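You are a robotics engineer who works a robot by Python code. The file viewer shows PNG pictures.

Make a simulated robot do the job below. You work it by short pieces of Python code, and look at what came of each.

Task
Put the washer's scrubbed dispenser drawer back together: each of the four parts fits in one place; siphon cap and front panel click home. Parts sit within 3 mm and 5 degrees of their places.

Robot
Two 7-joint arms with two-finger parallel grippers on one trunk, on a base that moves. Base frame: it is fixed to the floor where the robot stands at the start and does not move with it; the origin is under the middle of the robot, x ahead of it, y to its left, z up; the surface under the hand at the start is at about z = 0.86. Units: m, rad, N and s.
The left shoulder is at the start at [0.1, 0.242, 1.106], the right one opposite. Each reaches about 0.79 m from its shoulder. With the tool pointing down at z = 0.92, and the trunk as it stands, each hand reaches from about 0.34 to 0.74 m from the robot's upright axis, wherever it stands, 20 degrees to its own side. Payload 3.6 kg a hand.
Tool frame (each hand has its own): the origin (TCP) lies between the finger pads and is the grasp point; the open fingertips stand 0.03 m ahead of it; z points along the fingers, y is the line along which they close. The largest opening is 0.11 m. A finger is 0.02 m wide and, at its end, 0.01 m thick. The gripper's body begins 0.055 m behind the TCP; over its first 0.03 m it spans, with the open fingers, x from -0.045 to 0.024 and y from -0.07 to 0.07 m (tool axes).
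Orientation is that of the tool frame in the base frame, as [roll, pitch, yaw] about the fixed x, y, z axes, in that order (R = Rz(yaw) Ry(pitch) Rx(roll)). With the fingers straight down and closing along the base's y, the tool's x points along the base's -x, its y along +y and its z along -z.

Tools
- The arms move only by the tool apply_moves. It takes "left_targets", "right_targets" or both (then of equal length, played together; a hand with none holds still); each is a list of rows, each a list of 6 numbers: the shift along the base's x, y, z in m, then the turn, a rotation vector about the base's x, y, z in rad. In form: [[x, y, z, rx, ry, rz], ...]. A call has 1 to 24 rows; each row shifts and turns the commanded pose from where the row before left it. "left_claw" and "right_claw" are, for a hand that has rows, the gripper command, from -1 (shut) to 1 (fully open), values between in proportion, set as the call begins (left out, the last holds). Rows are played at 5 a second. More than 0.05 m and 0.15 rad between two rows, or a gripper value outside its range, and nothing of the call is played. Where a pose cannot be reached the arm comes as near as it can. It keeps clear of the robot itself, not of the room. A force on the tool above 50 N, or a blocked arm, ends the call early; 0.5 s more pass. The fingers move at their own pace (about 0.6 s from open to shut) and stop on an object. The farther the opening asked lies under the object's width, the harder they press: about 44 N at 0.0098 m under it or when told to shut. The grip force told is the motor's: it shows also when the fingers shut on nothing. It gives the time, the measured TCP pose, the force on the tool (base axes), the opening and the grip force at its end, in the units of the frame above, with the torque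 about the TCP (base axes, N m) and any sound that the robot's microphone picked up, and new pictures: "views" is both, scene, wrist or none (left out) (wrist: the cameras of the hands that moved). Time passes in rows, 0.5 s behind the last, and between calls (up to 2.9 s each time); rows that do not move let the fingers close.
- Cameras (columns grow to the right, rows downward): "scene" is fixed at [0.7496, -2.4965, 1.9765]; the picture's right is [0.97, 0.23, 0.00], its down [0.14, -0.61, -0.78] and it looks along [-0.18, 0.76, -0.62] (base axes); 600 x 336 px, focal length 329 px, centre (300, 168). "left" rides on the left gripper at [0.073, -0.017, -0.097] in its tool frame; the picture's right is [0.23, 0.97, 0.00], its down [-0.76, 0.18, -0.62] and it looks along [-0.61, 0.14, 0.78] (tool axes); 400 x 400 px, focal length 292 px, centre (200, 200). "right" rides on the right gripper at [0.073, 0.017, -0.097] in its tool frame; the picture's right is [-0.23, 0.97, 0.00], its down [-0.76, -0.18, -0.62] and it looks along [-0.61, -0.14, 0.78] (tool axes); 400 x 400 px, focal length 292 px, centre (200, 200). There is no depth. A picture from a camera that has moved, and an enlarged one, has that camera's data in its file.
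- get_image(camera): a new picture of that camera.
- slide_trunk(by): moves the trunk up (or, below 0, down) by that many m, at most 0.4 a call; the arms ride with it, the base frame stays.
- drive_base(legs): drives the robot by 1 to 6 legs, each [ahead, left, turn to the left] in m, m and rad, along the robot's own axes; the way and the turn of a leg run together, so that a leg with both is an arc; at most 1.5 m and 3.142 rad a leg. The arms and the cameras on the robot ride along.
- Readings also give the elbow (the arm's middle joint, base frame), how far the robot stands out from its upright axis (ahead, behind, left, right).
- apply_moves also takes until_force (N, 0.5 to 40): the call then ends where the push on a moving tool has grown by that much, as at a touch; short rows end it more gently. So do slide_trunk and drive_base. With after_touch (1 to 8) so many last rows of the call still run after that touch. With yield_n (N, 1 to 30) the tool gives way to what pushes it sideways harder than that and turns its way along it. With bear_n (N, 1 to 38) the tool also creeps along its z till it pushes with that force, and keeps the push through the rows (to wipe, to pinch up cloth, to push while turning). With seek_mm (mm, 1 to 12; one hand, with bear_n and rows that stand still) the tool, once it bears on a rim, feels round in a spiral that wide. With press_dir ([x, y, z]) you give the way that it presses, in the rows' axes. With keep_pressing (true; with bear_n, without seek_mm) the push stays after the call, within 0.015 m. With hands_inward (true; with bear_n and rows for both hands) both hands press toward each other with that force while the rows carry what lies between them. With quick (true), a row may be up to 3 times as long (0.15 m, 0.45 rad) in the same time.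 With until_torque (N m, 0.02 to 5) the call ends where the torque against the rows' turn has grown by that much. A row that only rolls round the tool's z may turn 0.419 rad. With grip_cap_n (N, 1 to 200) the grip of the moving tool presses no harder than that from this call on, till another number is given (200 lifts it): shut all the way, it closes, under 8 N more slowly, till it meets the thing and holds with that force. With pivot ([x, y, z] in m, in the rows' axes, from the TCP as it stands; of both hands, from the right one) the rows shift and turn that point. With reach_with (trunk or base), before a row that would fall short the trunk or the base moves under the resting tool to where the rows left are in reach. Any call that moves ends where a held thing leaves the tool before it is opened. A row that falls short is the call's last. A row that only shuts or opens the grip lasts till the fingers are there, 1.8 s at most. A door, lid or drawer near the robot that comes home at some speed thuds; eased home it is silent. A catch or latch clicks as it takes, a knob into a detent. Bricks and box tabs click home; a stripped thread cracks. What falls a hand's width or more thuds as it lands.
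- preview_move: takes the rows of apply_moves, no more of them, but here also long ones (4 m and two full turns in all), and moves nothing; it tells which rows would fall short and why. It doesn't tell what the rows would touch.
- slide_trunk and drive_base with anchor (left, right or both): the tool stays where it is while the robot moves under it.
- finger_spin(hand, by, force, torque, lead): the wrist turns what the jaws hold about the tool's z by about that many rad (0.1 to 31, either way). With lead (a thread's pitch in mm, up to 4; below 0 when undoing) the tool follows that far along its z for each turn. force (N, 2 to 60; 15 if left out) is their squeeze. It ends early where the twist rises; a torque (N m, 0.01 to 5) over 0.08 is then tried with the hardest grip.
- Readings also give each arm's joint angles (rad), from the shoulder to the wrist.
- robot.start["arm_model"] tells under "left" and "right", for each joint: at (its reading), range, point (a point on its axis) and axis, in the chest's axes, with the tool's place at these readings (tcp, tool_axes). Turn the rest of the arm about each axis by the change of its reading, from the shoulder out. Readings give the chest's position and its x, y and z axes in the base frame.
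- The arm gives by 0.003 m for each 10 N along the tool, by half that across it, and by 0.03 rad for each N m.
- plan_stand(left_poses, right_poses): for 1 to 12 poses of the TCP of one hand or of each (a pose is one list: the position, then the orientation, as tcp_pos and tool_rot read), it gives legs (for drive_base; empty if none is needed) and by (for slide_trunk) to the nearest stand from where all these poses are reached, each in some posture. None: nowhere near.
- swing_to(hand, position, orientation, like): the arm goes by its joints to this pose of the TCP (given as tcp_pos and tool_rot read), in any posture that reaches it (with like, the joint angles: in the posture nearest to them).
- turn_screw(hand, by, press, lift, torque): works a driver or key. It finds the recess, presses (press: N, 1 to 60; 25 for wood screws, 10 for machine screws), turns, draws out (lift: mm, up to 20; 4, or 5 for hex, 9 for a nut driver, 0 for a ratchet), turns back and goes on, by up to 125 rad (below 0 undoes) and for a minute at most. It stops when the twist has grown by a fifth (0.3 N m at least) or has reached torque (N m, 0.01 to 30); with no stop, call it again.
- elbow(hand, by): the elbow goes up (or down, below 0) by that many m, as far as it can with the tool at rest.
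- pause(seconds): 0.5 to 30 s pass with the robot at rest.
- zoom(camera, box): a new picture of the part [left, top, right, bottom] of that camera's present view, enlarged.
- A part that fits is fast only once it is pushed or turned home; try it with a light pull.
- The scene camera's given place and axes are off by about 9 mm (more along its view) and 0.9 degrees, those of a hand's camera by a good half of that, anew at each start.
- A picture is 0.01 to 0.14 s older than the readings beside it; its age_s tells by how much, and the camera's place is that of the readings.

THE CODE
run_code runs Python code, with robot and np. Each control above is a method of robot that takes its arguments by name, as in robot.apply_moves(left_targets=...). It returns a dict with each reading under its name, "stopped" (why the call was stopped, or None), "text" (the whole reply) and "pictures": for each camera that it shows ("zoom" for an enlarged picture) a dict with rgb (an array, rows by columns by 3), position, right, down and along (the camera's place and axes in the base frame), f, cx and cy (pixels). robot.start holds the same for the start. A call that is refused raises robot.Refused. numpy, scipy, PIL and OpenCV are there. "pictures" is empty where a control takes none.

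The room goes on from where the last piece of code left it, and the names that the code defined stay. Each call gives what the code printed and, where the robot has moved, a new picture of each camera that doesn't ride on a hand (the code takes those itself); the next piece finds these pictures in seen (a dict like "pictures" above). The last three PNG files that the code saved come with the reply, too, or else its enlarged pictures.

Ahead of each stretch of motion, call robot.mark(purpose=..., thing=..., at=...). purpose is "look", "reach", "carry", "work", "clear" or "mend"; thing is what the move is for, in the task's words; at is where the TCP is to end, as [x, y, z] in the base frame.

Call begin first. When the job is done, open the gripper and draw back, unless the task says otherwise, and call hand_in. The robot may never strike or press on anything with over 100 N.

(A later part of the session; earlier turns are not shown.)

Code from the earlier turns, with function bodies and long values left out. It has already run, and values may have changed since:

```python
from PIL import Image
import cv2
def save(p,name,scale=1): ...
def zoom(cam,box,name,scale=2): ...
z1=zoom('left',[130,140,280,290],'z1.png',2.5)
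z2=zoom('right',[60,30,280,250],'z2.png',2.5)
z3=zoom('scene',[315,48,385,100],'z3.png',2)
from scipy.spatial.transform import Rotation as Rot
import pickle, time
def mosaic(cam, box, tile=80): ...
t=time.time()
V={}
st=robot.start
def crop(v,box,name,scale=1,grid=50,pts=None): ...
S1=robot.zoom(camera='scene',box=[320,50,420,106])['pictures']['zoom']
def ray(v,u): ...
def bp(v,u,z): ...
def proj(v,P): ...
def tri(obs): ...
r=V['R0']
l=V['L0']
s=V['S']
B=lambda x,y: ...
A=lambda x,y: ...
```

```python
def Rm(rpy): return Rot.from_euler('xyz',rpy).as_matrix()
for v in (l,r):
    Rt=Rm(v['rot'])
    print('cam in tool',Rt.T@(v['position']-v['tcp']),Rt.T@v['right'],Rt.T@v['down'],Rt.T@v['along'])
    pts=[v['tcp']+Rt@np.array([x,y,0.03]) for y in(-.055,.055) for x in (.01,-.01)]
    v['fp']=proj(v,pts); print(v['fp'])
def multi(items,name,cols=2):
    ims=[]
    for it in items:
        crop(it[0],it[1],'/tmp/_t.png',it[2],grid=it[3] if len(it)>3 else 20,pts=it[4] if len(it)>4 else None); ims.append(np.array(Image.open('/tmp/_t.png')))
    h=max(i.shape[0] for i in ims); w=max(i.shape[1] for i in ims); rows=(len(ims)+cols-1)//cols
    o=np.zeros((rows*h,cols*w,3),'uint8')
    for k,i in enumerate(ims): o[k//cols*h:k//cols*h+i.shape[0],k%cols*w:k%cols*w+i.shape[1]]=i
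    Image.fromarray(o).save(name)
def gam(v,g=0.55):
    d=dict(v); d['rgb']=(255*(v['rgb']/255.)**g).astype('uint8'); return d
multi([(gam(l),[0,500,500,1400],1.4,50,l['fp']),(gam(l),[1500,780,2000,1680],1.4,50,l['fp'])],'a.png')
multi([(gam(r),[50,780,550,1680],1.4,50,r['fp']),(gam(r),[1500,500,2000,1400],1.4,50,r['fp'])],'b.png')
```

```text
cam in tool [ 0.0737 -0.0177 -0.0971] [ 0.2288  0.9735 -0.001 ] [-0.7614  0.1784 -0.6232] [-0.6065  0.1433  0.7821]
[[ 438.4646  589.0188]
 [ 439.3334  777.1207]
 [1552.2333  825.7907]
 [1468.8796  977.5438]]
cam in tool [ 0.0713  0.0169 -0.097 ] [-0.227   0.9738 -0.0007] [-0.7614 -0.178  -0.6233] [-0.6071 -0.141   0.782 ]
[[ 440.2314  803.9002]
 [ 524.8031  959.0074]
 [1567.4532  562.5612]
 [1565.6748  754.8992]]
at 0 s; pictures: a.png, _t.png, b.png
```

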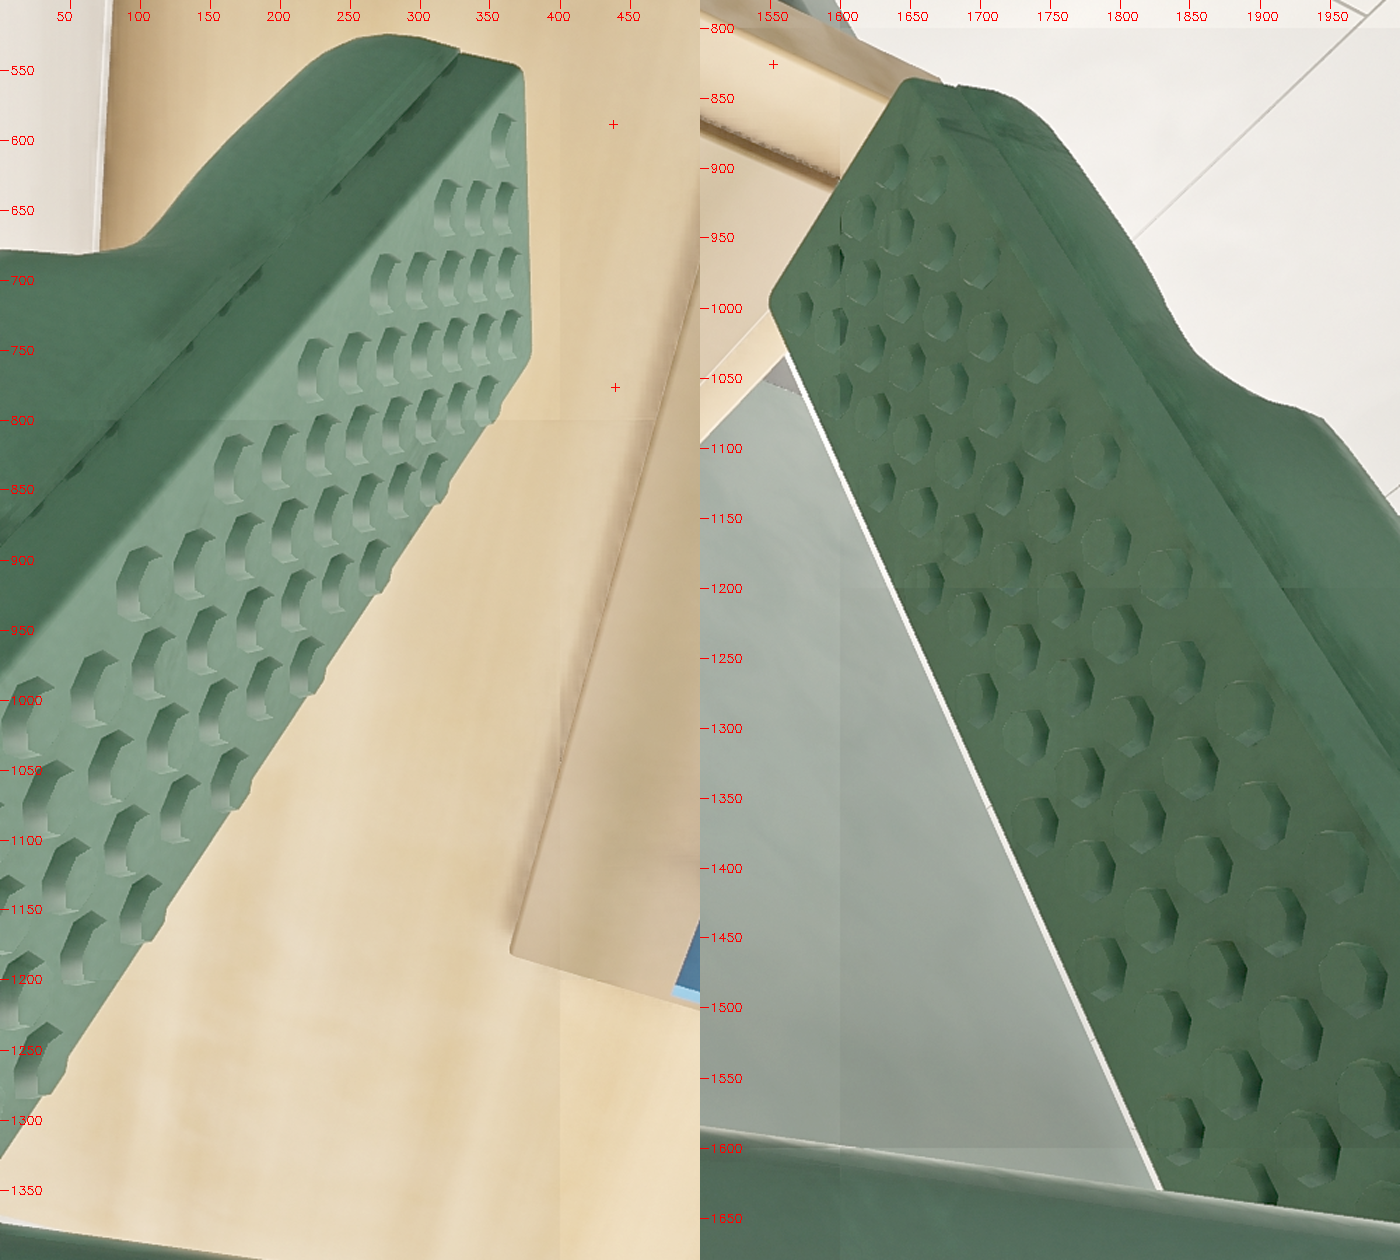

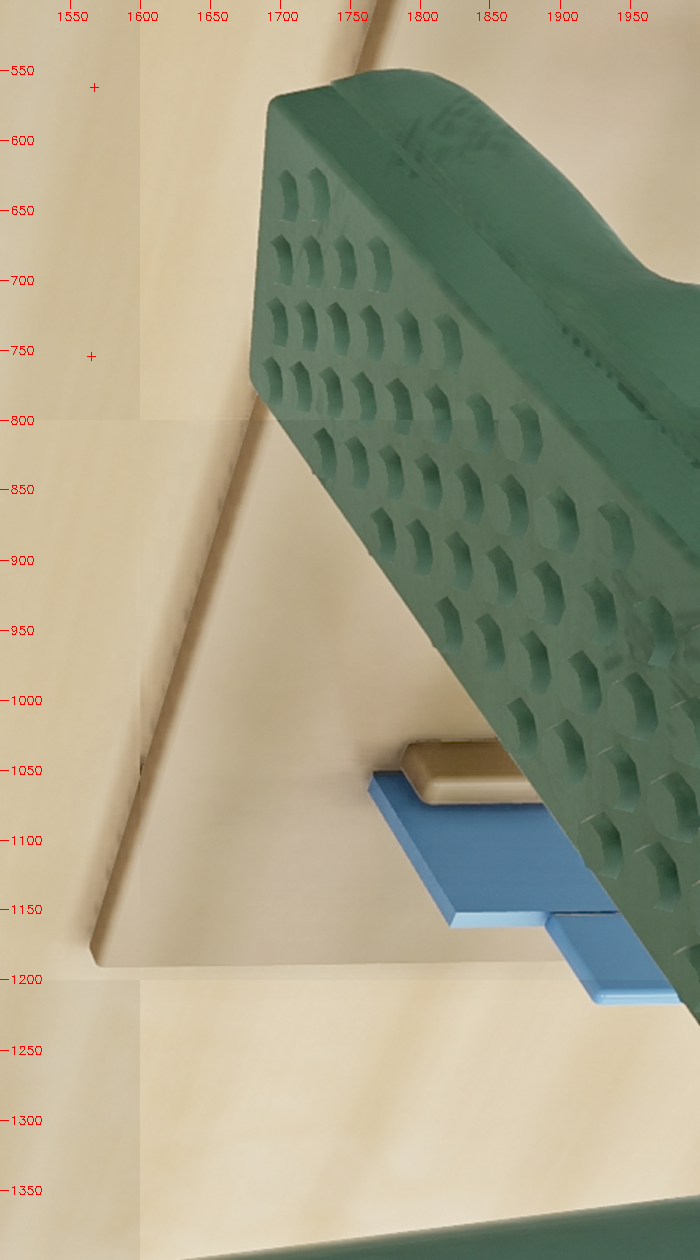

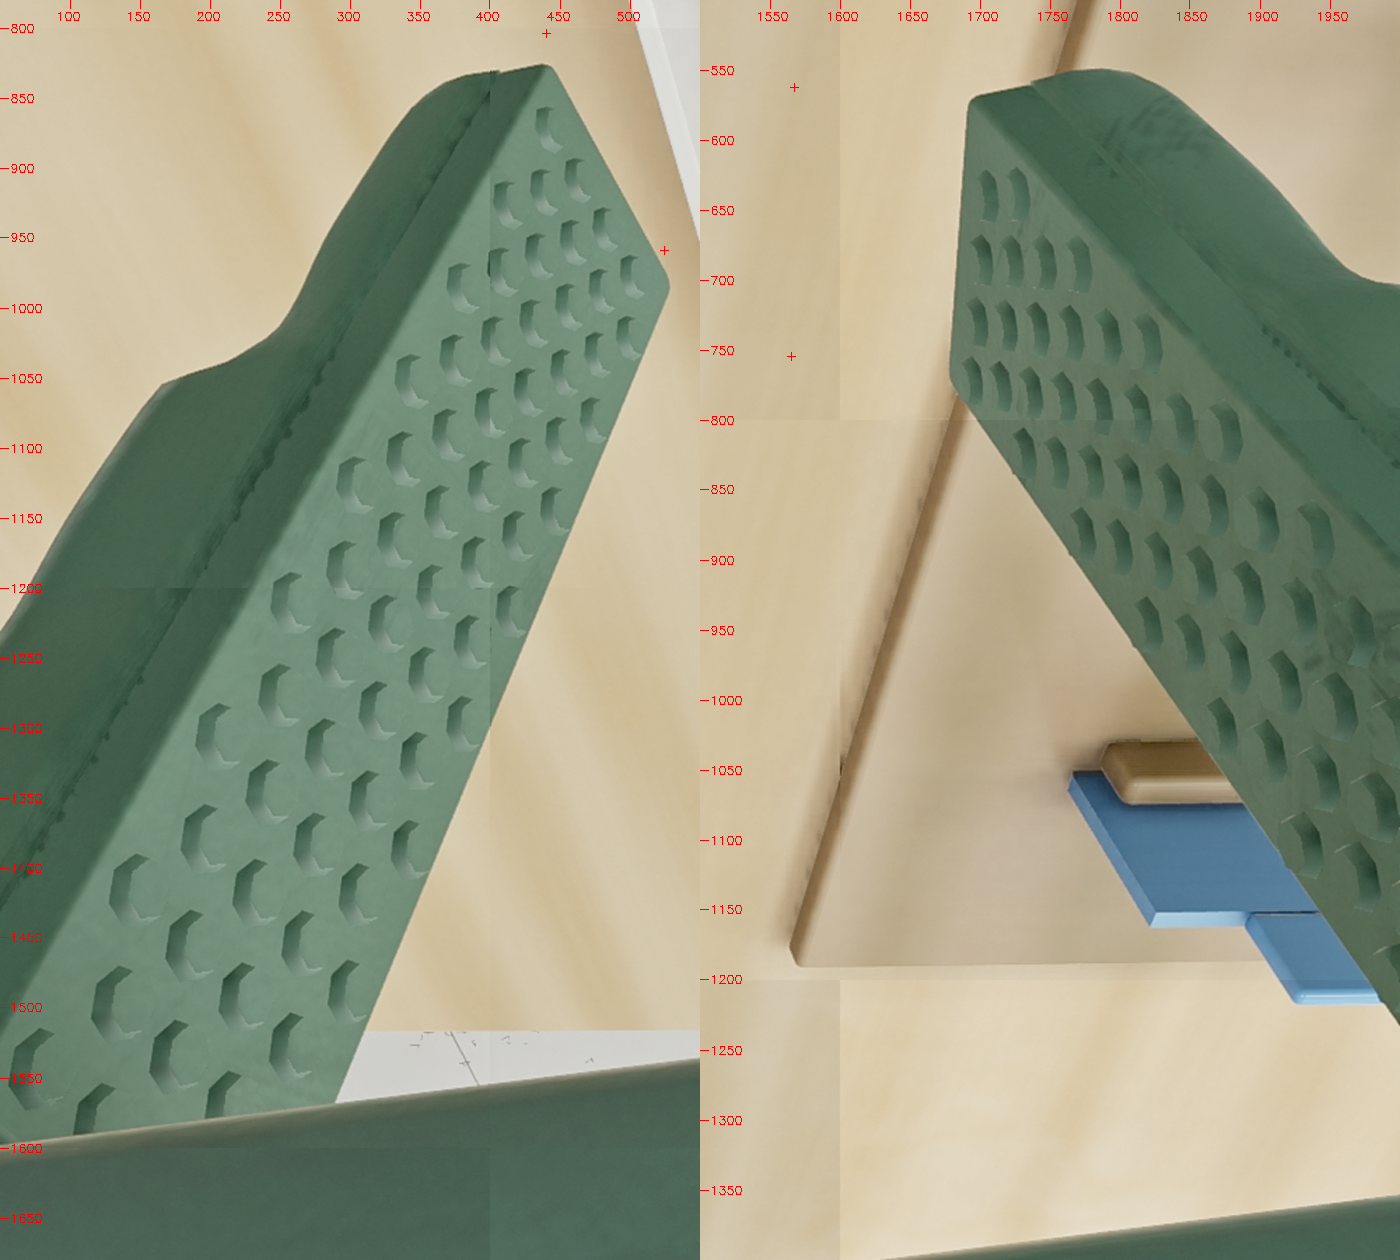

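```python
import os
def multi(items,name,cols=2):
    ims=[]
    for it in items:
        crop(it[0],it[1],'/tmp/_t.bmp',it[2],grid=it[3] if len(it)>3 else 20,pts=it[4] if len(it)>4 else None); ims.append(np.array(Image.open('/tmp/_t.bmp')))
    h=max(i.shape[0] for i in ims); w=max(i.shape[1] for i in ims); rows=(len(ims)+cols-1)//cols
    o=np.zeros((rows*h,cols*w,3),'uint8')
    for k,i in enumerate(ims): o[k//cols*h:k//cols*h+i.shape[0],k%cols*w:k%cols*w+i.shape[1]]=i
    Image.fromarray(o).save(name)
R0=np.diag([-1.,1,-1])
def Rdown(deg): return Rot.from_euler('z',deg,degrees=True).as_matrix()@R0
last=robot.start
def pose(h,rd=None):
    rd=rd or last; return np.array(rd[h+'_tcp_pos']),Rm(rd[h+'_tool_rot'])
def longrows(h,wps):
    p,Rr=pose(h); rows=[]
    for q,Rq in wps:
        rows.append(list(np.array(q)-p)+list(Rot.from_matrix(Rq@Rr.T).as_rotvec())); p=np.array(q);Rr=Rq
    return rows
for n,u,z in [('cap',A(1132,666),0.925),('divtab1',A(152,745),0.93),('divtab2',A(285,781),0.93),('pan1',A(390,322),0.94),('pan2',A(1180,603),0.94),('h1',A(643,656),0.89),('h2',A(750,688),0.89)]: print(n,bp(l,u,z))
for yaw in (79,-11):
    wps=[([0.56,0.30,1.02],Rdown(yaw)),([0.56,0.30,0.94],Rdown(yaw)),([0.63,0.18,0.90],Rdown(yaw)),([0.66,0.07,0.94],Rdown(yaw)),([0.49,0.18,0.94],Rdown(yaw))]
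    print(robot.preview_move(left_targets=longrows('left',wps))['text'])
    wps=[([0.56,0.30,1.02],Rdown(yaw)),([0.44,-0.15,1.0],Rdown(yaw)),([0.44,-0.15,0.93],Rdown(yaw)),([0.47,-0.23,0.94],Rdown(yaw)),([0.60,-0.2,1.0],Rdown(yaw)),([0.60,-0.2,0.94],Rdown(yaw))]
    RR=Rot.from_euler('x',25,degrees=True).as_matrix()@Rdown(10)
    wr=[([0.38,-0.45,1.08],RR)]*6
    print(robot.preview_move(left_targets=longrows('left',wps),right_targets=longrows('right',wr)))
```

```text
cap [0.5762 0.2984 0.925 ]
divtab1 [0.6592 0.0535 0.93  ]
divtab2 [0.6658 0.0889 0.93  ]
pan1 [0.4977 0.1008 0.94  ]
pan2 [0.5383 0.2946 0.94  ]
h1 [0.6381 0.1795 0.89  ]
h2 [0.644 0.212 0.89 ]
every row is in reach
{'stopped': None, 'text': 'left hand would fall short: row 4, 5, 6 (row 4: joint 2 at its end (1 is at the shoulder); short by 0.046 m and 0.0 rad; no clear posture reaches the last pose from here; it does with the base 0.0 m ahead and -0.2 to the left; with reach_with the robot looks for a place from which the rows are in reach)\nright hand would fall short: row 1, 2, 3, 4, 5, 6 (row 1: joint 7 at its end (1 is at the shoulder); short by 0.157 m and 0.227 rad; another posture of the arm reaches the last pose; with reach_with the robot looks for a place from which the rows are in reach)', 'left hand would fall short': 'row 4, 5, 6 (row 4: joint 2 at its end (1 is at the shoulder); short by 0.046 m and 0.0 rad; no clear posture reaches the last pose from here; it does with the base 0.0 m ahead and -0.2 to the left; with reach_with the robot looks for a place from which the rows are in reach)', 'right hand would fall short': 'row 1, 2, 3, 4, 5, 6 (row 1: joint 7 at its end (1 is at the shoulder); short by 0.157 m and 0.227 rad; another posture of the arm reaches the last pose; with reach_with the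 robot looks for a place from which the rows are in reach)', 'pictures': {}}
left hand would fall short: row 1, 2, 3, 4, 5 (row 1: joint 7 at its end (1 is at the shoulder); short by 0.091 m and 0.07 rad; another posture of the arm reaches the last pose; with reach_with the robot looks for a place from which the rows are in reach)
{'stopped': None, 'text': 'left hand would fall short: row 1, 2, 4, 5, 6 (row 1: joint 7 at its end (1 is at the shoulder); short by 0.091 m and 0.07 rad; no clear posture reaches the last pose from here; it does with the base 0.0 m ahead and -0.2 to the left; with reach_with the robot looks for a place from which the rows are in reach)\nright hand would fall short: row 1, 2, 3, 4, 5, 6 (row 1: joint 7 at its end (1 is at the shoulder); short by 0.157 m and 0.244 rad; another posture of the arm reaches the last pose; with reach_with the robot looks for a place from which the rows are in reach)', 'left hand would fall short': 'row 1, 2, 4, 5, 6 (row 1: joint 7 at its end (1 is at the shoulder); short by 0.091 m and 0.07 rad; no clear posture reaches the last pose from here; it does with the base 0.0 m ahead and -0.2 to the left; with reach_with the robot looks for a place from which the rows are in reach)', 'right hand would fall short': 'row 1, 2, 3, 4, 5, 6 (row 1: joint 7 at its end (1 is at the shoulder); short by 0.157 m and 0.244 rad; another posture of the arm reaches the last pose; with reach_with the robot looks for a place from which the rows are in reach)', 'pictures': {}}
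at 0 s; pictures: scene
```

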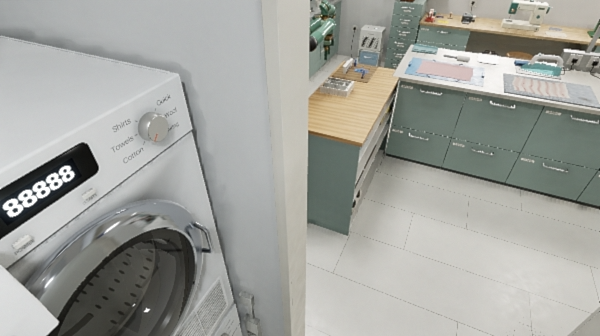

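```python
print('counter edge', bp(r,(0,33),0.86),bp(r,(1600,5),0.86), bp(l,(0,90),0.86), bp(l,(1330,712),0.86))
print('floor', bp(l,(1275,255),0.0), bp(l,(760,0),0.0))
def rpy(Rr): return list(Rot.from_matrix(Rr).as_euler('xyz'))
P=[[0.57,0.30,1.02],[0.57,0.30,0.94],[0.63,0.19,0.90],[0.66,0.07,0.94],[0.51,0.19,0.94],[0.44,-0.15,1.02],[0.44,-0.15,0.93],[0.46,-0.23,1.02],[0.46,-0.23,0.94],[0.60,-0.2,1.02],[0.60,-0.2,0.94]]
print(robot.plan_stand(left_poses=[p+rpy(Rdown(79)) for p in P]))
from scipy.optimize import least_squares
AM=robot.start['arm_model']
def fk(h,q):
    m=AM[h]; T=np.eye(4); out=[]
    for i in range(7):
        a=np.array(m['axis'][i]);a/=np.linalg.norm(a);p=np.array(m['point'][i])
        out.append((T@np.r_[p,1])[:3])
        Ri=Rot.from_rotvec(a*(q[i]-m['at'][i])).as_matrix(); Ti=np.eye(4);Ti[:3,:3]=Ri;Ti[:3,3]=p-Ri@p; T=T@Ti
    return (T@np.r_[m['tcp'],1])[:3],T[:3,:3]@np.array(m['tool_axes']).T,out
Cp=np.array(st['chest position']);CR=np.array(st['chest axes']).T
p,Rr,o=fk('left',AM['left']['at']); print(Cp+CR@p,CR@Rr)
def ik(h,p,Rr,base=(0,0,0),q0=None):
    Rb=Rot.from_euler('z',base[2]).as_matrix(); p=Rb.T@(np.array(p)-[base[0],base[1],0]); Rr=Rb.T@Rr
    pc=CR.T@(p-Cp);Rc=CR.T@Rr; rg=np.array(AM[h]['range']); mid=rg.mean(1);hw=(rg[:,1]-rg[:,0])/2
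    def f(q):
        a,b,_=fk(h,q); return np.r_[(a-pc)*100,Rot.from_matrix(b@Rc.T).as_rotvec()*30,0.1*((q-mid)/hw)**4]
    so=least_squares(f,q0 if q0 is not None else AM[h]['at'],bounds=(rg[:,0],rg[:,1]))
    return so.x,np.linalg.norm(so.fun[:6]),np.min(np.minimum(so.x-rg[:,0],rg[:,1]-so.x))
for base in [(0,0,0),(-0.04,-0.2,0),(-0.03,-0.15,-0.19),(-0.04,-0.2,-0.19)]:
    print(base)
    for p in P:
        q,e,m=ik('left',p,Rdown(79),base); print(p,np.round(q,2),round(e,3),round(m,2))
```

```text
counter edge [ 0.3046 -0.3144  0.86  ] [ 0.373  -0.0011  0.86  ] [ 0.3447 -0.0934  0.86  ] [0.4255 0.2732 0.86  ]
floor [0.4439 0.3978 0.    ] [ 0.3717 -0.0185  0.    ]
{'stopped': None, 'text': 'legs: [[0.075, -0.15, 0.0], [0.0, 0.0, -0.262]]\nby: 0.0', 'legs': [[0.075, -0.15, 0.0], [0.0, 0.0, -0.262]], 'by': 0.0, 'pictures': {}}
[0.317  0.1434 1.169 ] [[-1.     -0.0021 -0.0001]
 [-0.0021  1.      0.0002]
 [ 0.0001  0.0003 -1.    ]]
(0, 0, 0)
[0.57, 0.3, 1.02] [ 2.17  0.81 -1.81  1.47 -1.98  1.99 -1.78] 0.0 0.75
[0.57, 0.3, 0.94] [ 1.99  0.84 -1.79  1.52 -2.01  1.82 -1.67] 0.0 0.78
[0.63, 0.19, 0.9] [ 1.88  0.45 -1.79  1.17 -1.95  1.72 -1.59] 0.0 0.77
[0.66, 0.07, 0.94] [ 1.91  0.01 -1.78  0.66 -1.93  1.86 -1.72] 0.0 0.41
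[0.51, 0.19, 0.94] [ 2.    0.73 -1.77  1.82 -1.99  1.78 -1.24] 0.0 0.69
[0.44, -0.15, 1.02] [ 2.14 -0.27 -1.63  1.19 -1.81  1.89 -0.92] 0.001 0.14
[0.44, -0.15, 0.93] [ 1.93 -0.26 -1.69  1.26 -1.95  1.77 -0.81] 0.001 0.14
[0.46, -0.23, 1.02] [ 2.08 -0.4  -1.57  0.97 -1.9   1.88 -0.98] 4.129 0.0
[0.46, -0.23, 0.94] [ 1.86 -0.4  -1.57  1.01 -2.09  1.83 -0.92] 3.809 0.0
[0.6, -0.2, 1.02] [ 2.   -0.4  -1.57  0.59 -2.01  1.88 -1.36] 7.32 0.0
[0.6, -0.2, 0.94] [ 1.84 -0.4  -1.57  0.62 -2.1   1.78 -1.3 ] 6.796 0.0
(-0.04, -0.2, 0)
[0.57, 0.3, 1.02] [ 2.14  0.79 -1.94  0.73 -2.01  2.05 -2.54] 0.001 0.46
[0.57, 0.3, 0.94] [ 1.96  0.86 -1.84  0.83 -1.98  1.86 -2.39] 0.0 0.61
[0.63, 0.19, 0.9] [ 1.84  0.54 -1.8   0.62 -1.94  1.78 -2.26] 0.0 0.58
[0.66, 0.07, 0.94] [ 1.87  0.2  -1.81  0.33 -1.95  1.91 -2.26] 0.004 0.3
[0.51, 0.19, 0.94] [ 2.    1.04 -1.78  1.52 -2.06  1.86 -1.88] 0.0 0.78
[0.44, -0.15, 1.02] [ 2.17  0.35 -1.7   1.71 -1.81  1.85 -1.02] 0.0 0.75
[0.44, -0.15, 0.93] [ 2.    0.36 -1.77  1.77 -1.92  1.69 -0.9 ] 0.0 0.75
[0.46, -0.23, 1.02] [ 2.15  0.08 -1.7   1.41 -1.8   1.86 -1.06] 0.0 0.49
[0.46, -0.23, 0.94] [ 2.    0.09 -1.75  1.47 -1.88  1.72 -0.95] 0.0 0.49
[0.6, -0.2, 1.02] [ 2.02 -0.25 -1.77  0.35 -1.96  2.08 -1.87] 0.006 0.15
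[0.6, -0.2, 0.94] [ 1.89 -0.16 -1.76  0.56 -1.95  1.88 -1.65] 0.001 0.25
(-0.03, -0.15, -0.19)
[0.57, 0.3, 1.02] [ 2.27  1.23 -1.9   1.24 -2.21  2.16 -2.32] 0.0 0.65
[0.57, 0.3, 0.94] [ 2.    1.28 -1.77  1.31 -2.14  1.93 -2.17] 0.0 0.72
[0.63, 0.19, 0.9] [ 1.88  0.98 -1.77  1.18 -2.02  1.77 -1.93] 0.0 0.79
[0.66, 0.07, 0.94] [ 1.96  0.69 -1.8   1.06 -1.98  1.83 -1.8 ] 0.0 0.76
[0.51, 0.19, 0.94] [ 1.95  1.35 -1.68  1.82 -2.17  1.96 -1.74] 0.0 0.69
[0.44, -0.15, 1.02] [ 2.17  0.49 -1.69  1.86 -1.83  1.87 -0.82] 0.0 0.66
[0.44, -0.15, 0.93] [ 2.    0.49 -1.77  1.92 -1.95  1.7  -0.7 ] 0.0 0.6
[0.46, -0.23, 1.02] [ 2.16  0.23 -1.71  1.55 -1.8   1.85 -0.86] 0.0 0.63
[0.46, -0.23, 0.94] [ 2.01  0.23 -1.76  1.61 -1.89  1.71 -0.75] 0.0 0.63
[0.6, -0.2, 1.02] [ 2.09  0.11 -1.79  0.9  -1.87  1.96 -1.45] 0.0 0.51
[0.6, -0.2, 0.94] [ 1.94  0.15 -1.78  0.99 -1.91  1.8  -1.32] 0.0 0.55
(-0.04, -0.2, -0.19)
[0.57, 0.3, 1.02] [ 2.28  1.18 -1.95  1.   -2.19  2.13 -2.51] 0.0 0.49
[0.57, 0.3, 0.94] [ 2.01  1.24 -1.81  1.08 -2.11  1.91 -2.36] 0.0 0.64
[0.63, 0.19, 0.9] [ 1.87  0.98 -1.78  1.01 -2.01  1.77 -2.1 ] 0.0 0.79
[0.66, 0.07, 0.94] [ 1.95  0.73 -1.81  0.96 -1.98  1.85 -1.95] 0.0 0.75
[0.51, 0.19, 0.94] [ 1.94  1.39 -1.66  1.69 -2.19  1.98 -1.92] 0.0 0.67
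[0.44, -0.15, 1.02] [ 2.18  0.64 -1.7   1.93 -1.86  1.9  -0.92] 0.0 0.58
[0.44, -0.15, 0.93] [ 2.    0.65 -1.77  1.99 -1.99  1.73 -0.79] 0.0 0.53
[0.46, -0.23, 1.02] [ 2.16  0.38 -1.71  1.67 -1.83  1.86 -0.91] 0.0 0.78
[0.46, -0.23, 0.94] [ 2.01  0.39 -1.77  1.72 -1.92  1.72 -0.79] 0.0 0.79
[0.6, -0.2, 1.02] [ 2.1   0.25 -1.8   1.02 -1.88  1.95 -1.47] 0.0 0.66
[0.6, -0.2, 0.94] [ 1.95  0.29 -1.79  1.09 -1.92  1.79 -1.35] 0.0 0.69
at 0 s; pictures: scene
```

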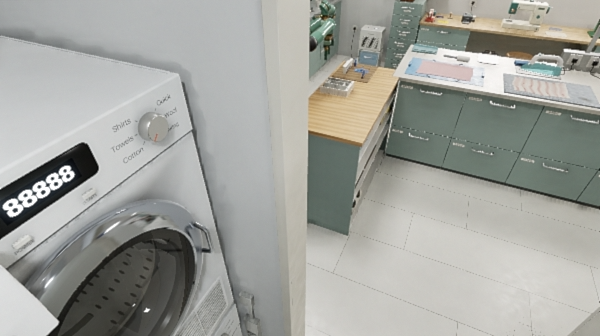

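```python
base=(-0.032,-0.15,-0.2)
Rb=Rot.from_euler('z',base[2]).as_matrix(); pb=np.array([base[0],base[1],0])
camR=np.array([[-0.227,0.9738,0],[-0.7614,-0.178,-0.6233],[-0.6071,-0.141,0.782]]).T; camp=np.array([0.073,0.017,-0.097])
tg=np.array([[0.44,-0.15,0.91],[0.46,-0.23,0.91],[0.59,-0.197,0.91]])
rg=np.array(AM['right']['range']); q0=np.array(AM['right']['at'])
def world(h,q):
    p,Rr,o=fk(h,q); return pb+Rb@(Cp+CR@p),Rb@CR@Rr,[pb+Rb@(Cp+CR@x) for x in o]
for want in ([0.36,-0.48,1.16],[0.42,-0.52,1.16],[0.30,-0.45,1.16],[0.5,-0.55,1.16]):
    def f(q):
        p,Rr,_=world('right',q); c=p+Rr@camp; X=(tg.mean(0)-c)@(Rr@camR); u=X[:2]/X[2]
        return np.r_[(c-want)*30,(u-[0,-0.15])*10,0.15*(q-q0)]
    so=least_squares(f,q0,bounds=(rg[:,0]+0.25,rg[:,1]-0.25))
    p,Rr,o=world('right',so.x); c=p+Rr@camp; X=(tg-c)@(Rr@camR)
    print(want,np.round(so.x,2),'tcp',p,'cam',c,'z',Rr[:,2],'ang',np.degrees(Rot.from_matrix(Rr@(Rb@R0).T).as_rotvec()),'elbow',o[3]); print(1000+1461*X[:,:2]/X[:,2:])
```

```text
[0.36, -0.48, 1.16] [ 1.67  0.98 -1.26  1.68 -0.97  1.52 -2.75] tcp [ 0.4126 -0.4039  1.0796] cam [ 0.36   -0.4799  1.1602] z [-0.0607  0.9278 -0.3681] ang [ 67.5493  11.4401 -10.3035] elbow [ 0.1606 -0.6844  1.0906]
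[[ 921.5925  536.1149]
 [ 858.8462  771.3035]
 [1189.3813 1012.0698]]
[0.42, -0.52, 1.16] [ 1.66  0.88 -1.32  1.37 -0.89  1.75 -2.75] tcp [ 0.4511 -0.4346  1.0778] cam [ 0.42   -0.5199  1.1601] z [-0.1136  0.9697 -0.2159] ang [ 73.5949  26.1474 -21.6776] elbow [ 0.1893 -0.6673  1.0849]
[[ 873.0125  589.138 ]
 [ 853.4833  789.0832]
 [1253.3464  961.634 ]]
[0.3, -0.45, 1.16] [ 1.77  1.08 -1.27  1.95 -1.09  1.38 -2.75] tcp [ 0.3714 -0.3834  1.0859] cam [ 0.3    -0.4498  1.1602] z [ 0.0183  0.8483 -0.5292] ang [58.0058 -2.3546  1.9848] elbow [ 0.1339 -0.697   1.1101]
[[ 998.7004  515.2417]
 [ 872.1916  755.2117]
 [1104.0093 1029.0784]]
[0.5, -0.55, 1.16] [ 1.67  0.74 -1.35  1.03 -0.85  1.91 -2.44] tcp [ 0.5009 -0.4597  1.0771] cam [ 0.4999 -0.5499  1.1601] z [-0.0633  0.994  -0.0886] ang [ 74.55    46.5504 -45.5931] elbow [ 0.2238 -0.6405  1.0806]
[[ 831.5614  683.0668]
 [ 858.7059  843.7814]
 [1314.7622  826.0096]]
at 0 s; pictures: none, as the robot has not moved
```

```python
robot.mark(purpose='reach',thing='siphon cap',at=[0.31,-0.073,1.168])
last=robot.drive_base(legs=[[-0.017,-0.152,-0.2]])
print(last['text'])
def grab(name,cam,box=[0,0,400,320],tile=80):
    v=mosaic(cam,box,tile); v['tcp']=np.array(last[cam+'_tcp_pos']); v['rot']=np.array(last[cam+'_tool_rot']); v['w']=last[cam+'_gripper_width']; V[name]=v
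    Rt=Rm(v['rot']); print(name,'cam in tool',Rt.T@(v['position']-v['tcp']),Rt.T@v['right'],Rt.T@v['along']); return v
grab('L1','left');grab('R1','right')
crop(V['L1'],[0,0,2000,2000],'a.png',0.6,grid=100)
crop(V['R1'],[0,0,2000,2000],'b.png',0.6,grid=100)
```

```text
time: 2.1
left_tcp_pos: [0.308, -0.0727, 1.1679]
left_tool_rot: [-3.141, -0.001, 2.948]
left_contact_force: [-0.8, 0.1, -0.4]
left_moment: [0.01, -0.02, -0.02]
left_gripper_width: 0.1101
left_finger_force: 0.0
left_joint angles: [2.34, 0.661, -1.21, 2.108, -1.721, 2.407, -2.396]
left_elbow: [0.364, 0.1886, 1.2523]
right_tcp_pos: [0.3262, -0.3527, 1.1149]
right_tool_rot: [3.141, -0.002, 2.944]
right_contact_force: [1.0, 0.6, -0.8]
right_moment: [-0.02, -0.03, 0.03]
right_gripper_width: 0.11
right_finger_force: 0.0
right_joint angles: [2.423, 0.641, -1.6, 2.016, -1.653, 2.044, -2.431]
right_elbow: [0.1999, -0.6084, 1.2652]
trunk travel left (down, up): [-0.224, 0.539]
robot x, y, heading: [-0.0346, -0.1509, -0.196]
stands out: [0.45, 0.287, 0.482, 0.465]
chest position: [0.0475, -0.1659, 1.1108]
chest axes: [[0.9554, -0.1918, -0.2247], [0.1968, 0.9805, -0.0003], [0.2203, -0.0439, 0.9744]]
L1 cam in tool [ 0.0735 -0.0156 -0.0974] [ 0.225   0.9743 -0.0012] [-0.6064  0.141   0.7826]
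R1 cam in tool [ 0.0709  0.0184 -0.0964] [-0.2265  0.974   0.0006] [-0.6069 -0.1417  0.7821]
at 2 s; pictures: scene, a.png, b.png
```

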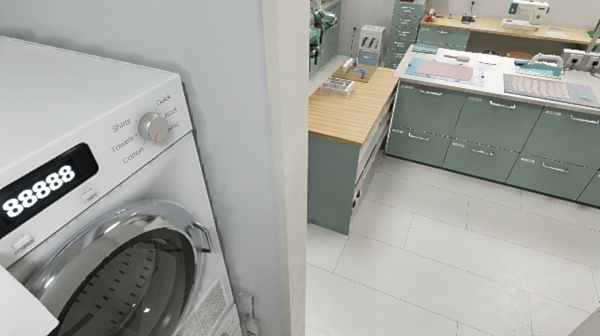

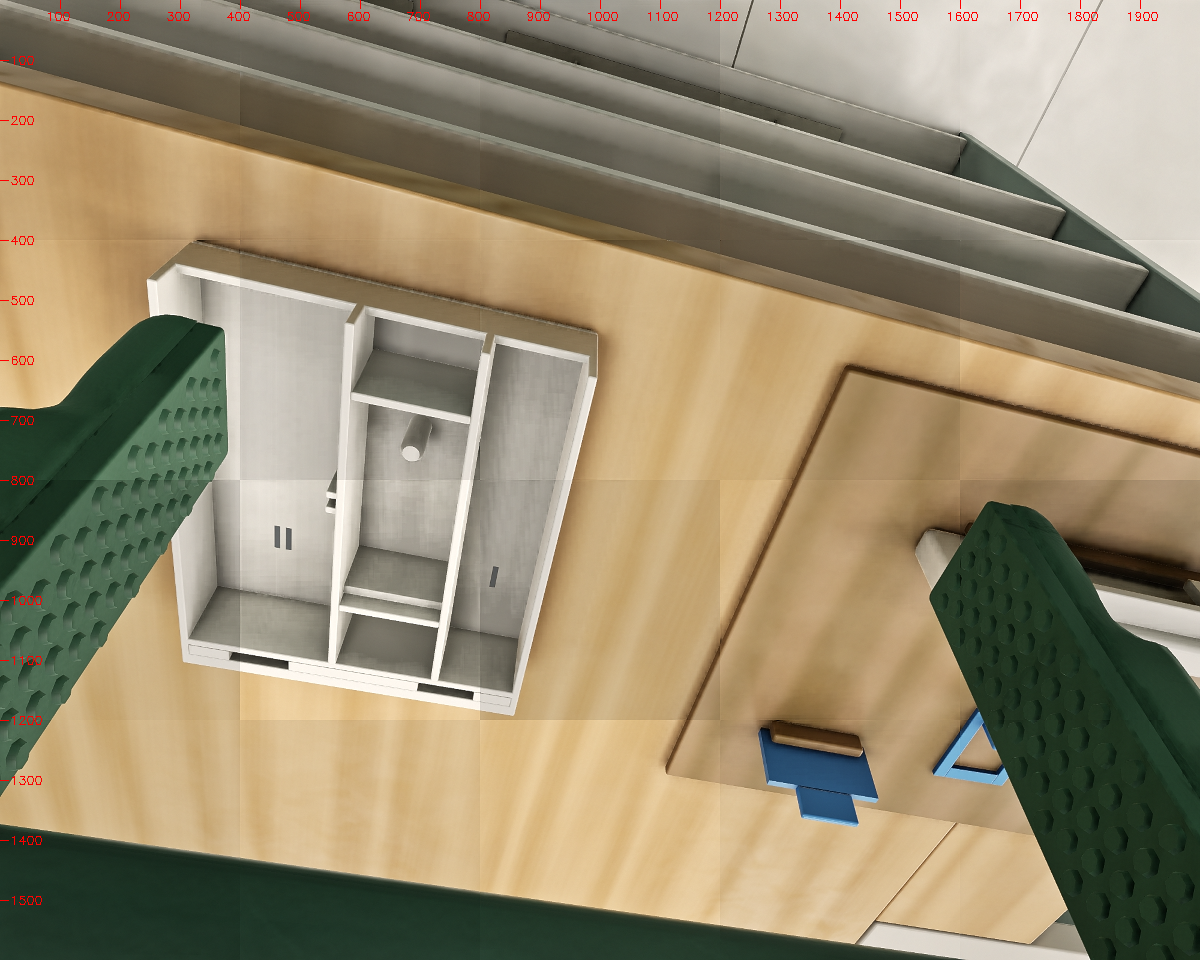

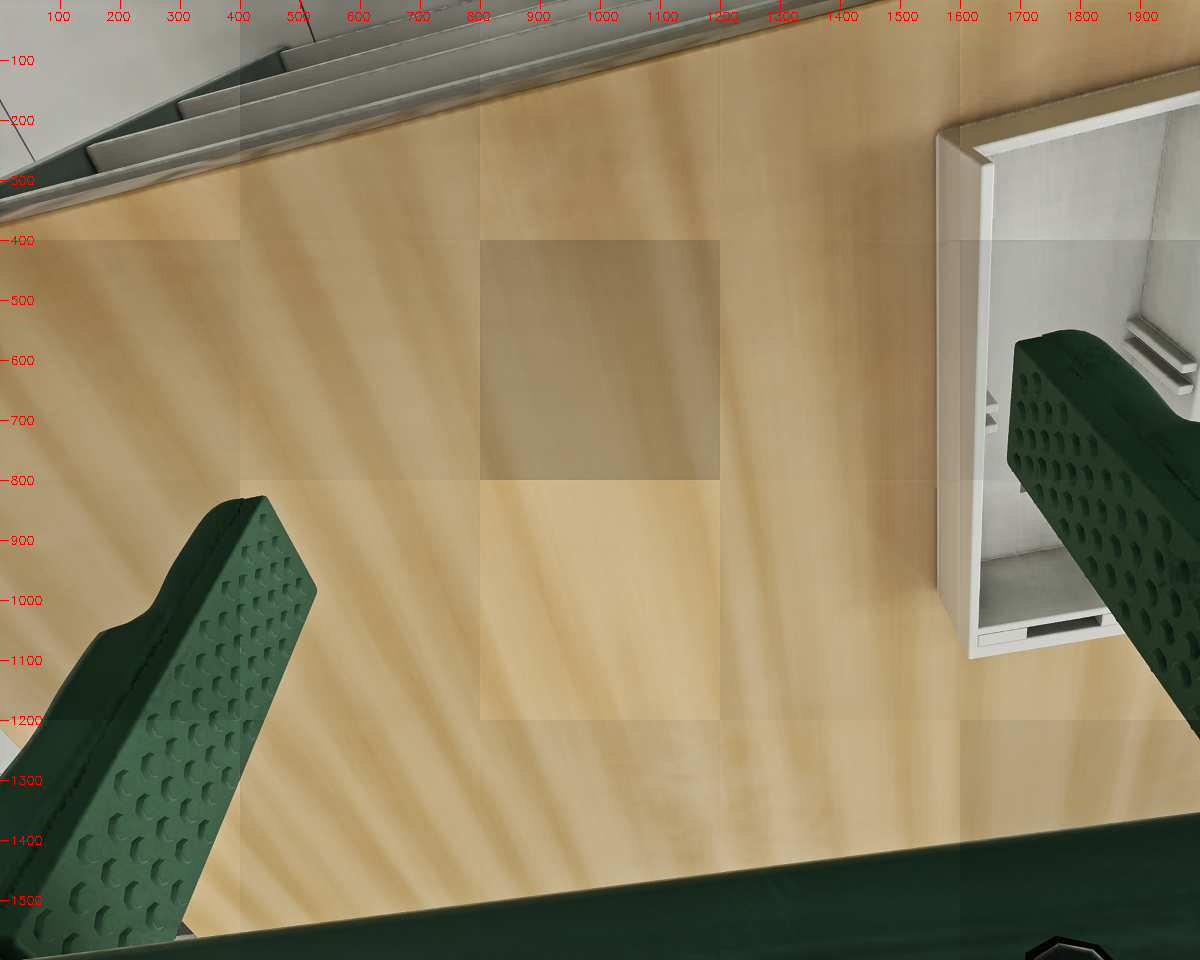

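```python
for a,b in (('L0','L1'),('R0','R1')):
    Ra=np.array([V[a][k] for k in('right','down','along')]).T;Rb_=np.array([V[b][k] for k in('right','down','along')]).T
    D=Rb_@Ra.T; print(Rot.from_matrix(D).as_rotvec(),V[b]['position']-D@V[a]['position'])
from scipy.spatial.transform import Slerp
def dense(p0,wps,rad):
    P=[np.array(p0,float)]+[np.array(w,float) for w in wps]; pts=[P[0]]
    for i in range(1,len(P)-1):
        a,b,c=P[i-1],P[i],P[i+1]; la=np.linalg.norm(b-a);lc=np.linalg.norm(c-b)
        ra=min(rad,la*0.5);rc=min(rad,lc*0.5); s_=b+(a-b)/la*ra;e=b+(c-b)/lc*rc
        for t in np.linspace(0,1,12): pts.append((1-t)**2*s_+2*t*(1-t)*b+t*t*e)
    pts.append(P[-1]); return np.array(pts)
def mkrows(p0,Ra,wps,Rb_,step=0.04,rad=0.04,n=None,rspan=(0,1),ease=0.6):
    pts=dense(p0,wps,rad); s_=np.r_[0,np.cumsum(np.linalg.norm(np.diff(pts,axis=0),axis=1)+1e-9)]
    rv=Rot.from_matrix(Rb_@Ra.T).as_rotvec(); pk=1+0.5*ease
    if n is None: n=int(max(np.ceil(s_[-1]*pk/step),np.ceil(np.linalg.norm(rv)*pk/0.145/(rspan[1]-rspan[0])),1))
    t=np.linspace(0,1,n+1); u=(1-ease)*t+ease*(3*t*t-2*t**3)
    Q=np.stack([np.interp(u*s_[-1],s_,pts[:,k]) for k in range(3)],1)
    w=np.clip((u-rspan[0])/(rspan[1]-rspan[0]),0,1)
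    return [[float(x) for x in np.r_[Q[i+1]-Q[i],rv*(w[i+1]-w[i])]] for i in range(n)]
claw=lambda w:float(np.clip(2*w/0.11-1,-1,1))
RRw=Rot.from_rotvec(np.radians([68,11.4,-10.3])).as_matrix()@Rot.from_euler('z',-0.2).as_matrix()@R0
lr=mkrows(*pose('left'),[[0.56,0.275,1.03]],Rdown(79),step=0.045)
rr=mkrows(*pose('right'),[[0.405,-0.44,1.075]],RRw,n=len(lr))
print(len(lr),robot.preview_move(left_targets=lr,right_targets=rr)['text'])
```

```text
[-0.0012 -0.     -0.199 ] [-0.0324 -0.1501 -0.0003]
[ 0.0002  0.0024 -0.1965] [-0.0344 -0.1485  0.0011]
15 every row is in reach
at 2 s; pictures: scene
```

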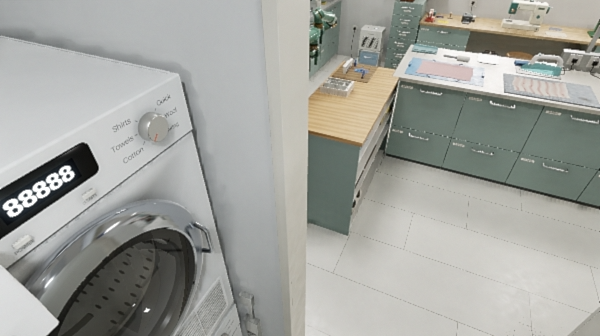

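```python
LOG=[]
def show(rd,h='left'):
    print('t',rd['time'],'stopped',rd['stopped'],'pos',rd[h+'_tcp_pos'],'rot',rd[h+'_tool_rot'],'F',rd[h+'_contact_force'],'M',rd[h+'_moment'],'w',rd[h+'_gripper_width'],'grip',rd[h+'_finger_force'])
    std=set(robot.start.keys())
    for k in rd:
        if k not in std: print('  ',k,':',rd[k])
def go(**kw):
    global last
    last=robot.apply_moves(**kw); LOG.append((kw,{k:v for k,v in last.items() if k!='pictures'})); show(last); return last
robot.mark(purpose='reach',thing='siphon cap',at=[0.56,0.275,1.03])
go(left_targets=lr,right_targets=rr,left_claw=claw(0.04))
print(last['text'])
grab('L2','left');grab('R2','right')
crop(V['L2'],[0,0,2000,2000],'a.png',0.6,grid=100)
crop(V['R2'],[0,0,2000,2000],'b.png',0.6,grid=100)
```

```text
t 6.2 stopped None pos [0.561, 0.2744, 1.0284] rot [3.136, -0.004, -1.767] F [0.1, 0.3, 0.1] M [0.01, -0.01, 0.0] w 0.0401 grip 0.1
   left joints allow a turn about the tool's z of : [0.698, -5.585]
   right joints allow a turn about the tool's z of : [6.283, -0.175]
time: 6.2
left_tcp_pos: [0.561, 0.2744, 1.0284]
left_tool_rot: [3.136, -0.004, -1.767]
left_contact_force: [0.1, 0.3, 0.1]
left_moment: [0.01, -0.01, 0.0]
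left_gripper_width: 0.0401
left_finger_force: 0.1
left_joint angles: [2.162, 1.255, -1.695, 1.342, -2.342, 2.292, -2.316]
left_elbow: [0.284, 0.3256, 1.1519]
right_tcp_pos: [0.4046, -0.4412, 1.0758]
right_tool_rot: [1.981, -0.433, 3.022]
right_contact_force: [-0.3, 0.1, -0.4]
right_moment: [0.0, 0.03, -0.01]
right_gripper_width: 0.11
right_finger_force: 0.1
right_joint angles: [1.731, 1.068, -1.363, 1.651, -0.92, 1.595, -2.883]
right_elbow: [0.1361, -0.6969, 1.1006]
left joints allow a turn about the tool's z of: [0.698, -5.585]
right joints allow a turn about the tool's z of: [6.283, -0.175]
trunk travel left (down, up): [-0.224, 0.539]
robot x, y, heading: [-0.0346, -0.1508, -0.196]
stands out: [0.579, 0.287, 0.603, 0.57]
chest position: [0.0475, -0.1657, 1.1119]
chest axes: [[0.9556, -0.1918, -0.2235], [0.1968, 0.9805, -0.0001], [0.2192, -0.0439, 0.9747]]
L2 cam in tool [ 0.0722 -0.0162 -0.0995] [0.2281 0.9736 0.001 ] [-0.6075  0.1415  0.7816]
R2 cam in tool [ 0.0722  0.0163 -0.0981] [-0.2289  0.9733  0.0024] [-0.6055 -0.1443  0.7826]
at 6 s; pictures: scene, a.png, b.png
```

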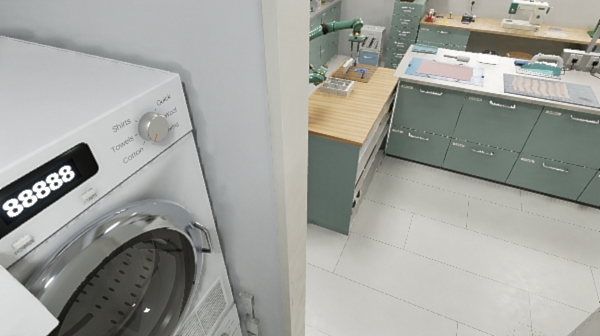

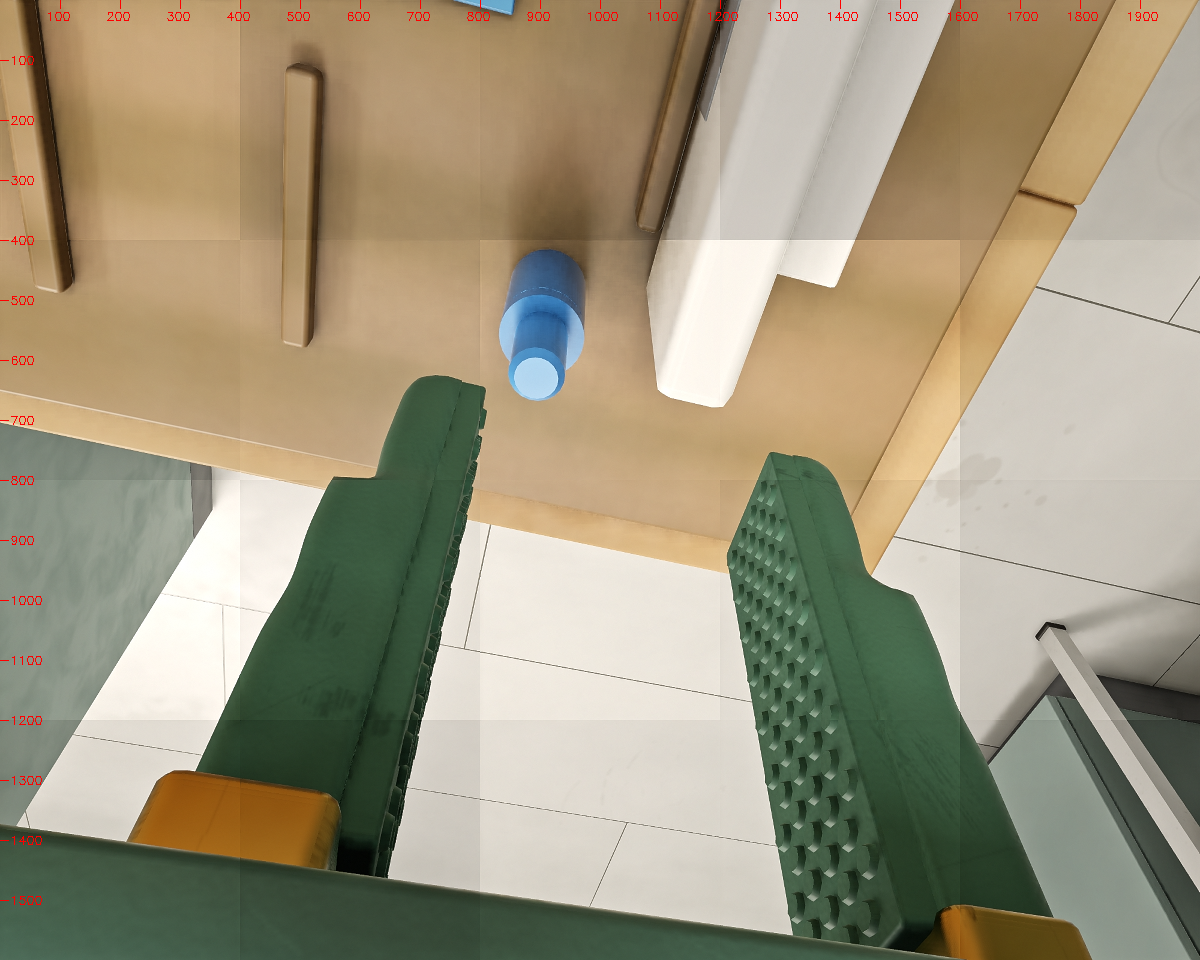

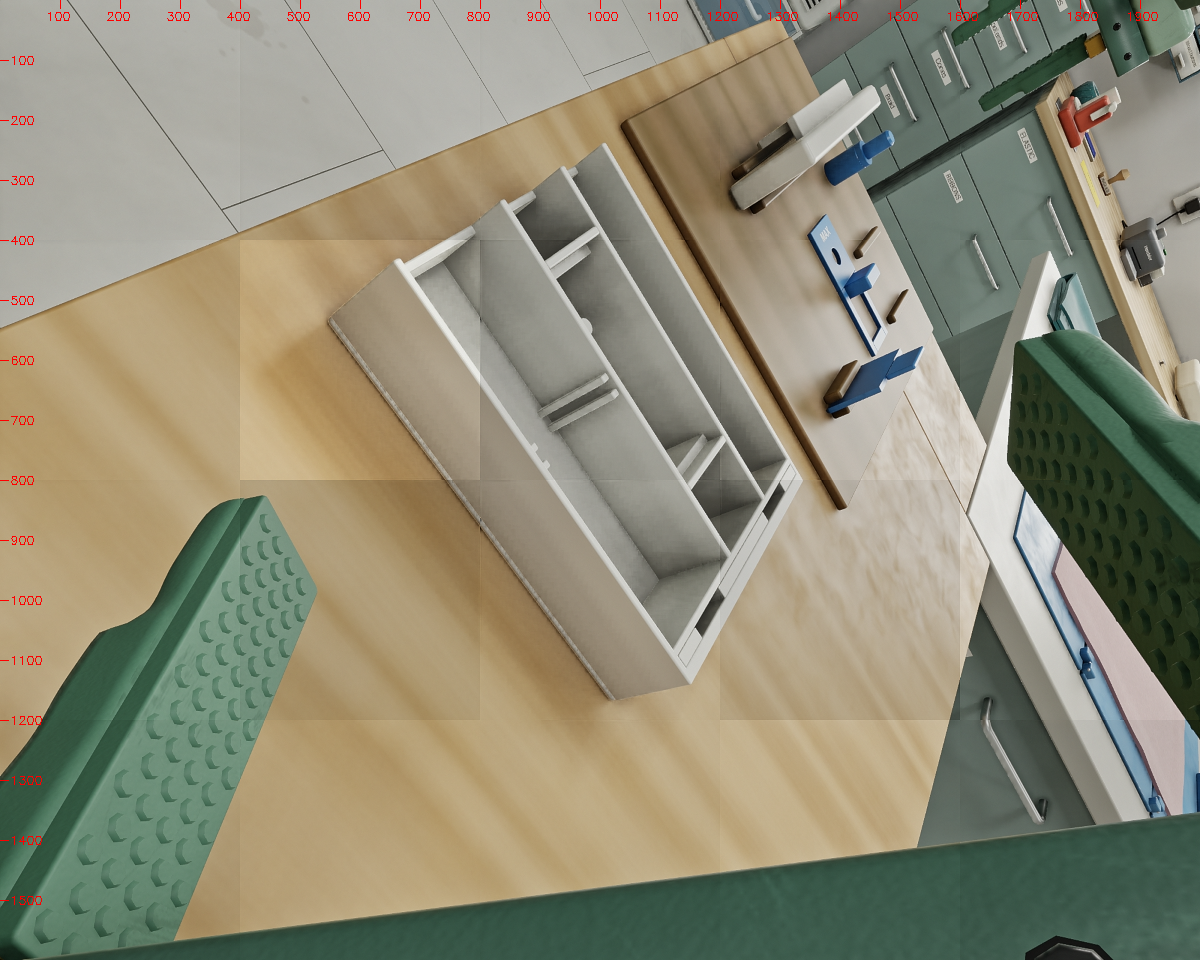

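```python
crop(V['R2'],[520,200,1400,1200],'a.png',1.4)
crop(V['L1'],[220,380,1020,1220],'b.png',1.6)
multi([(V['R2'],[1180,0,1880,720],2,50)],'c.png',1)
```

```text
at 6 s; pictures: a.png, b.png, c.png
```

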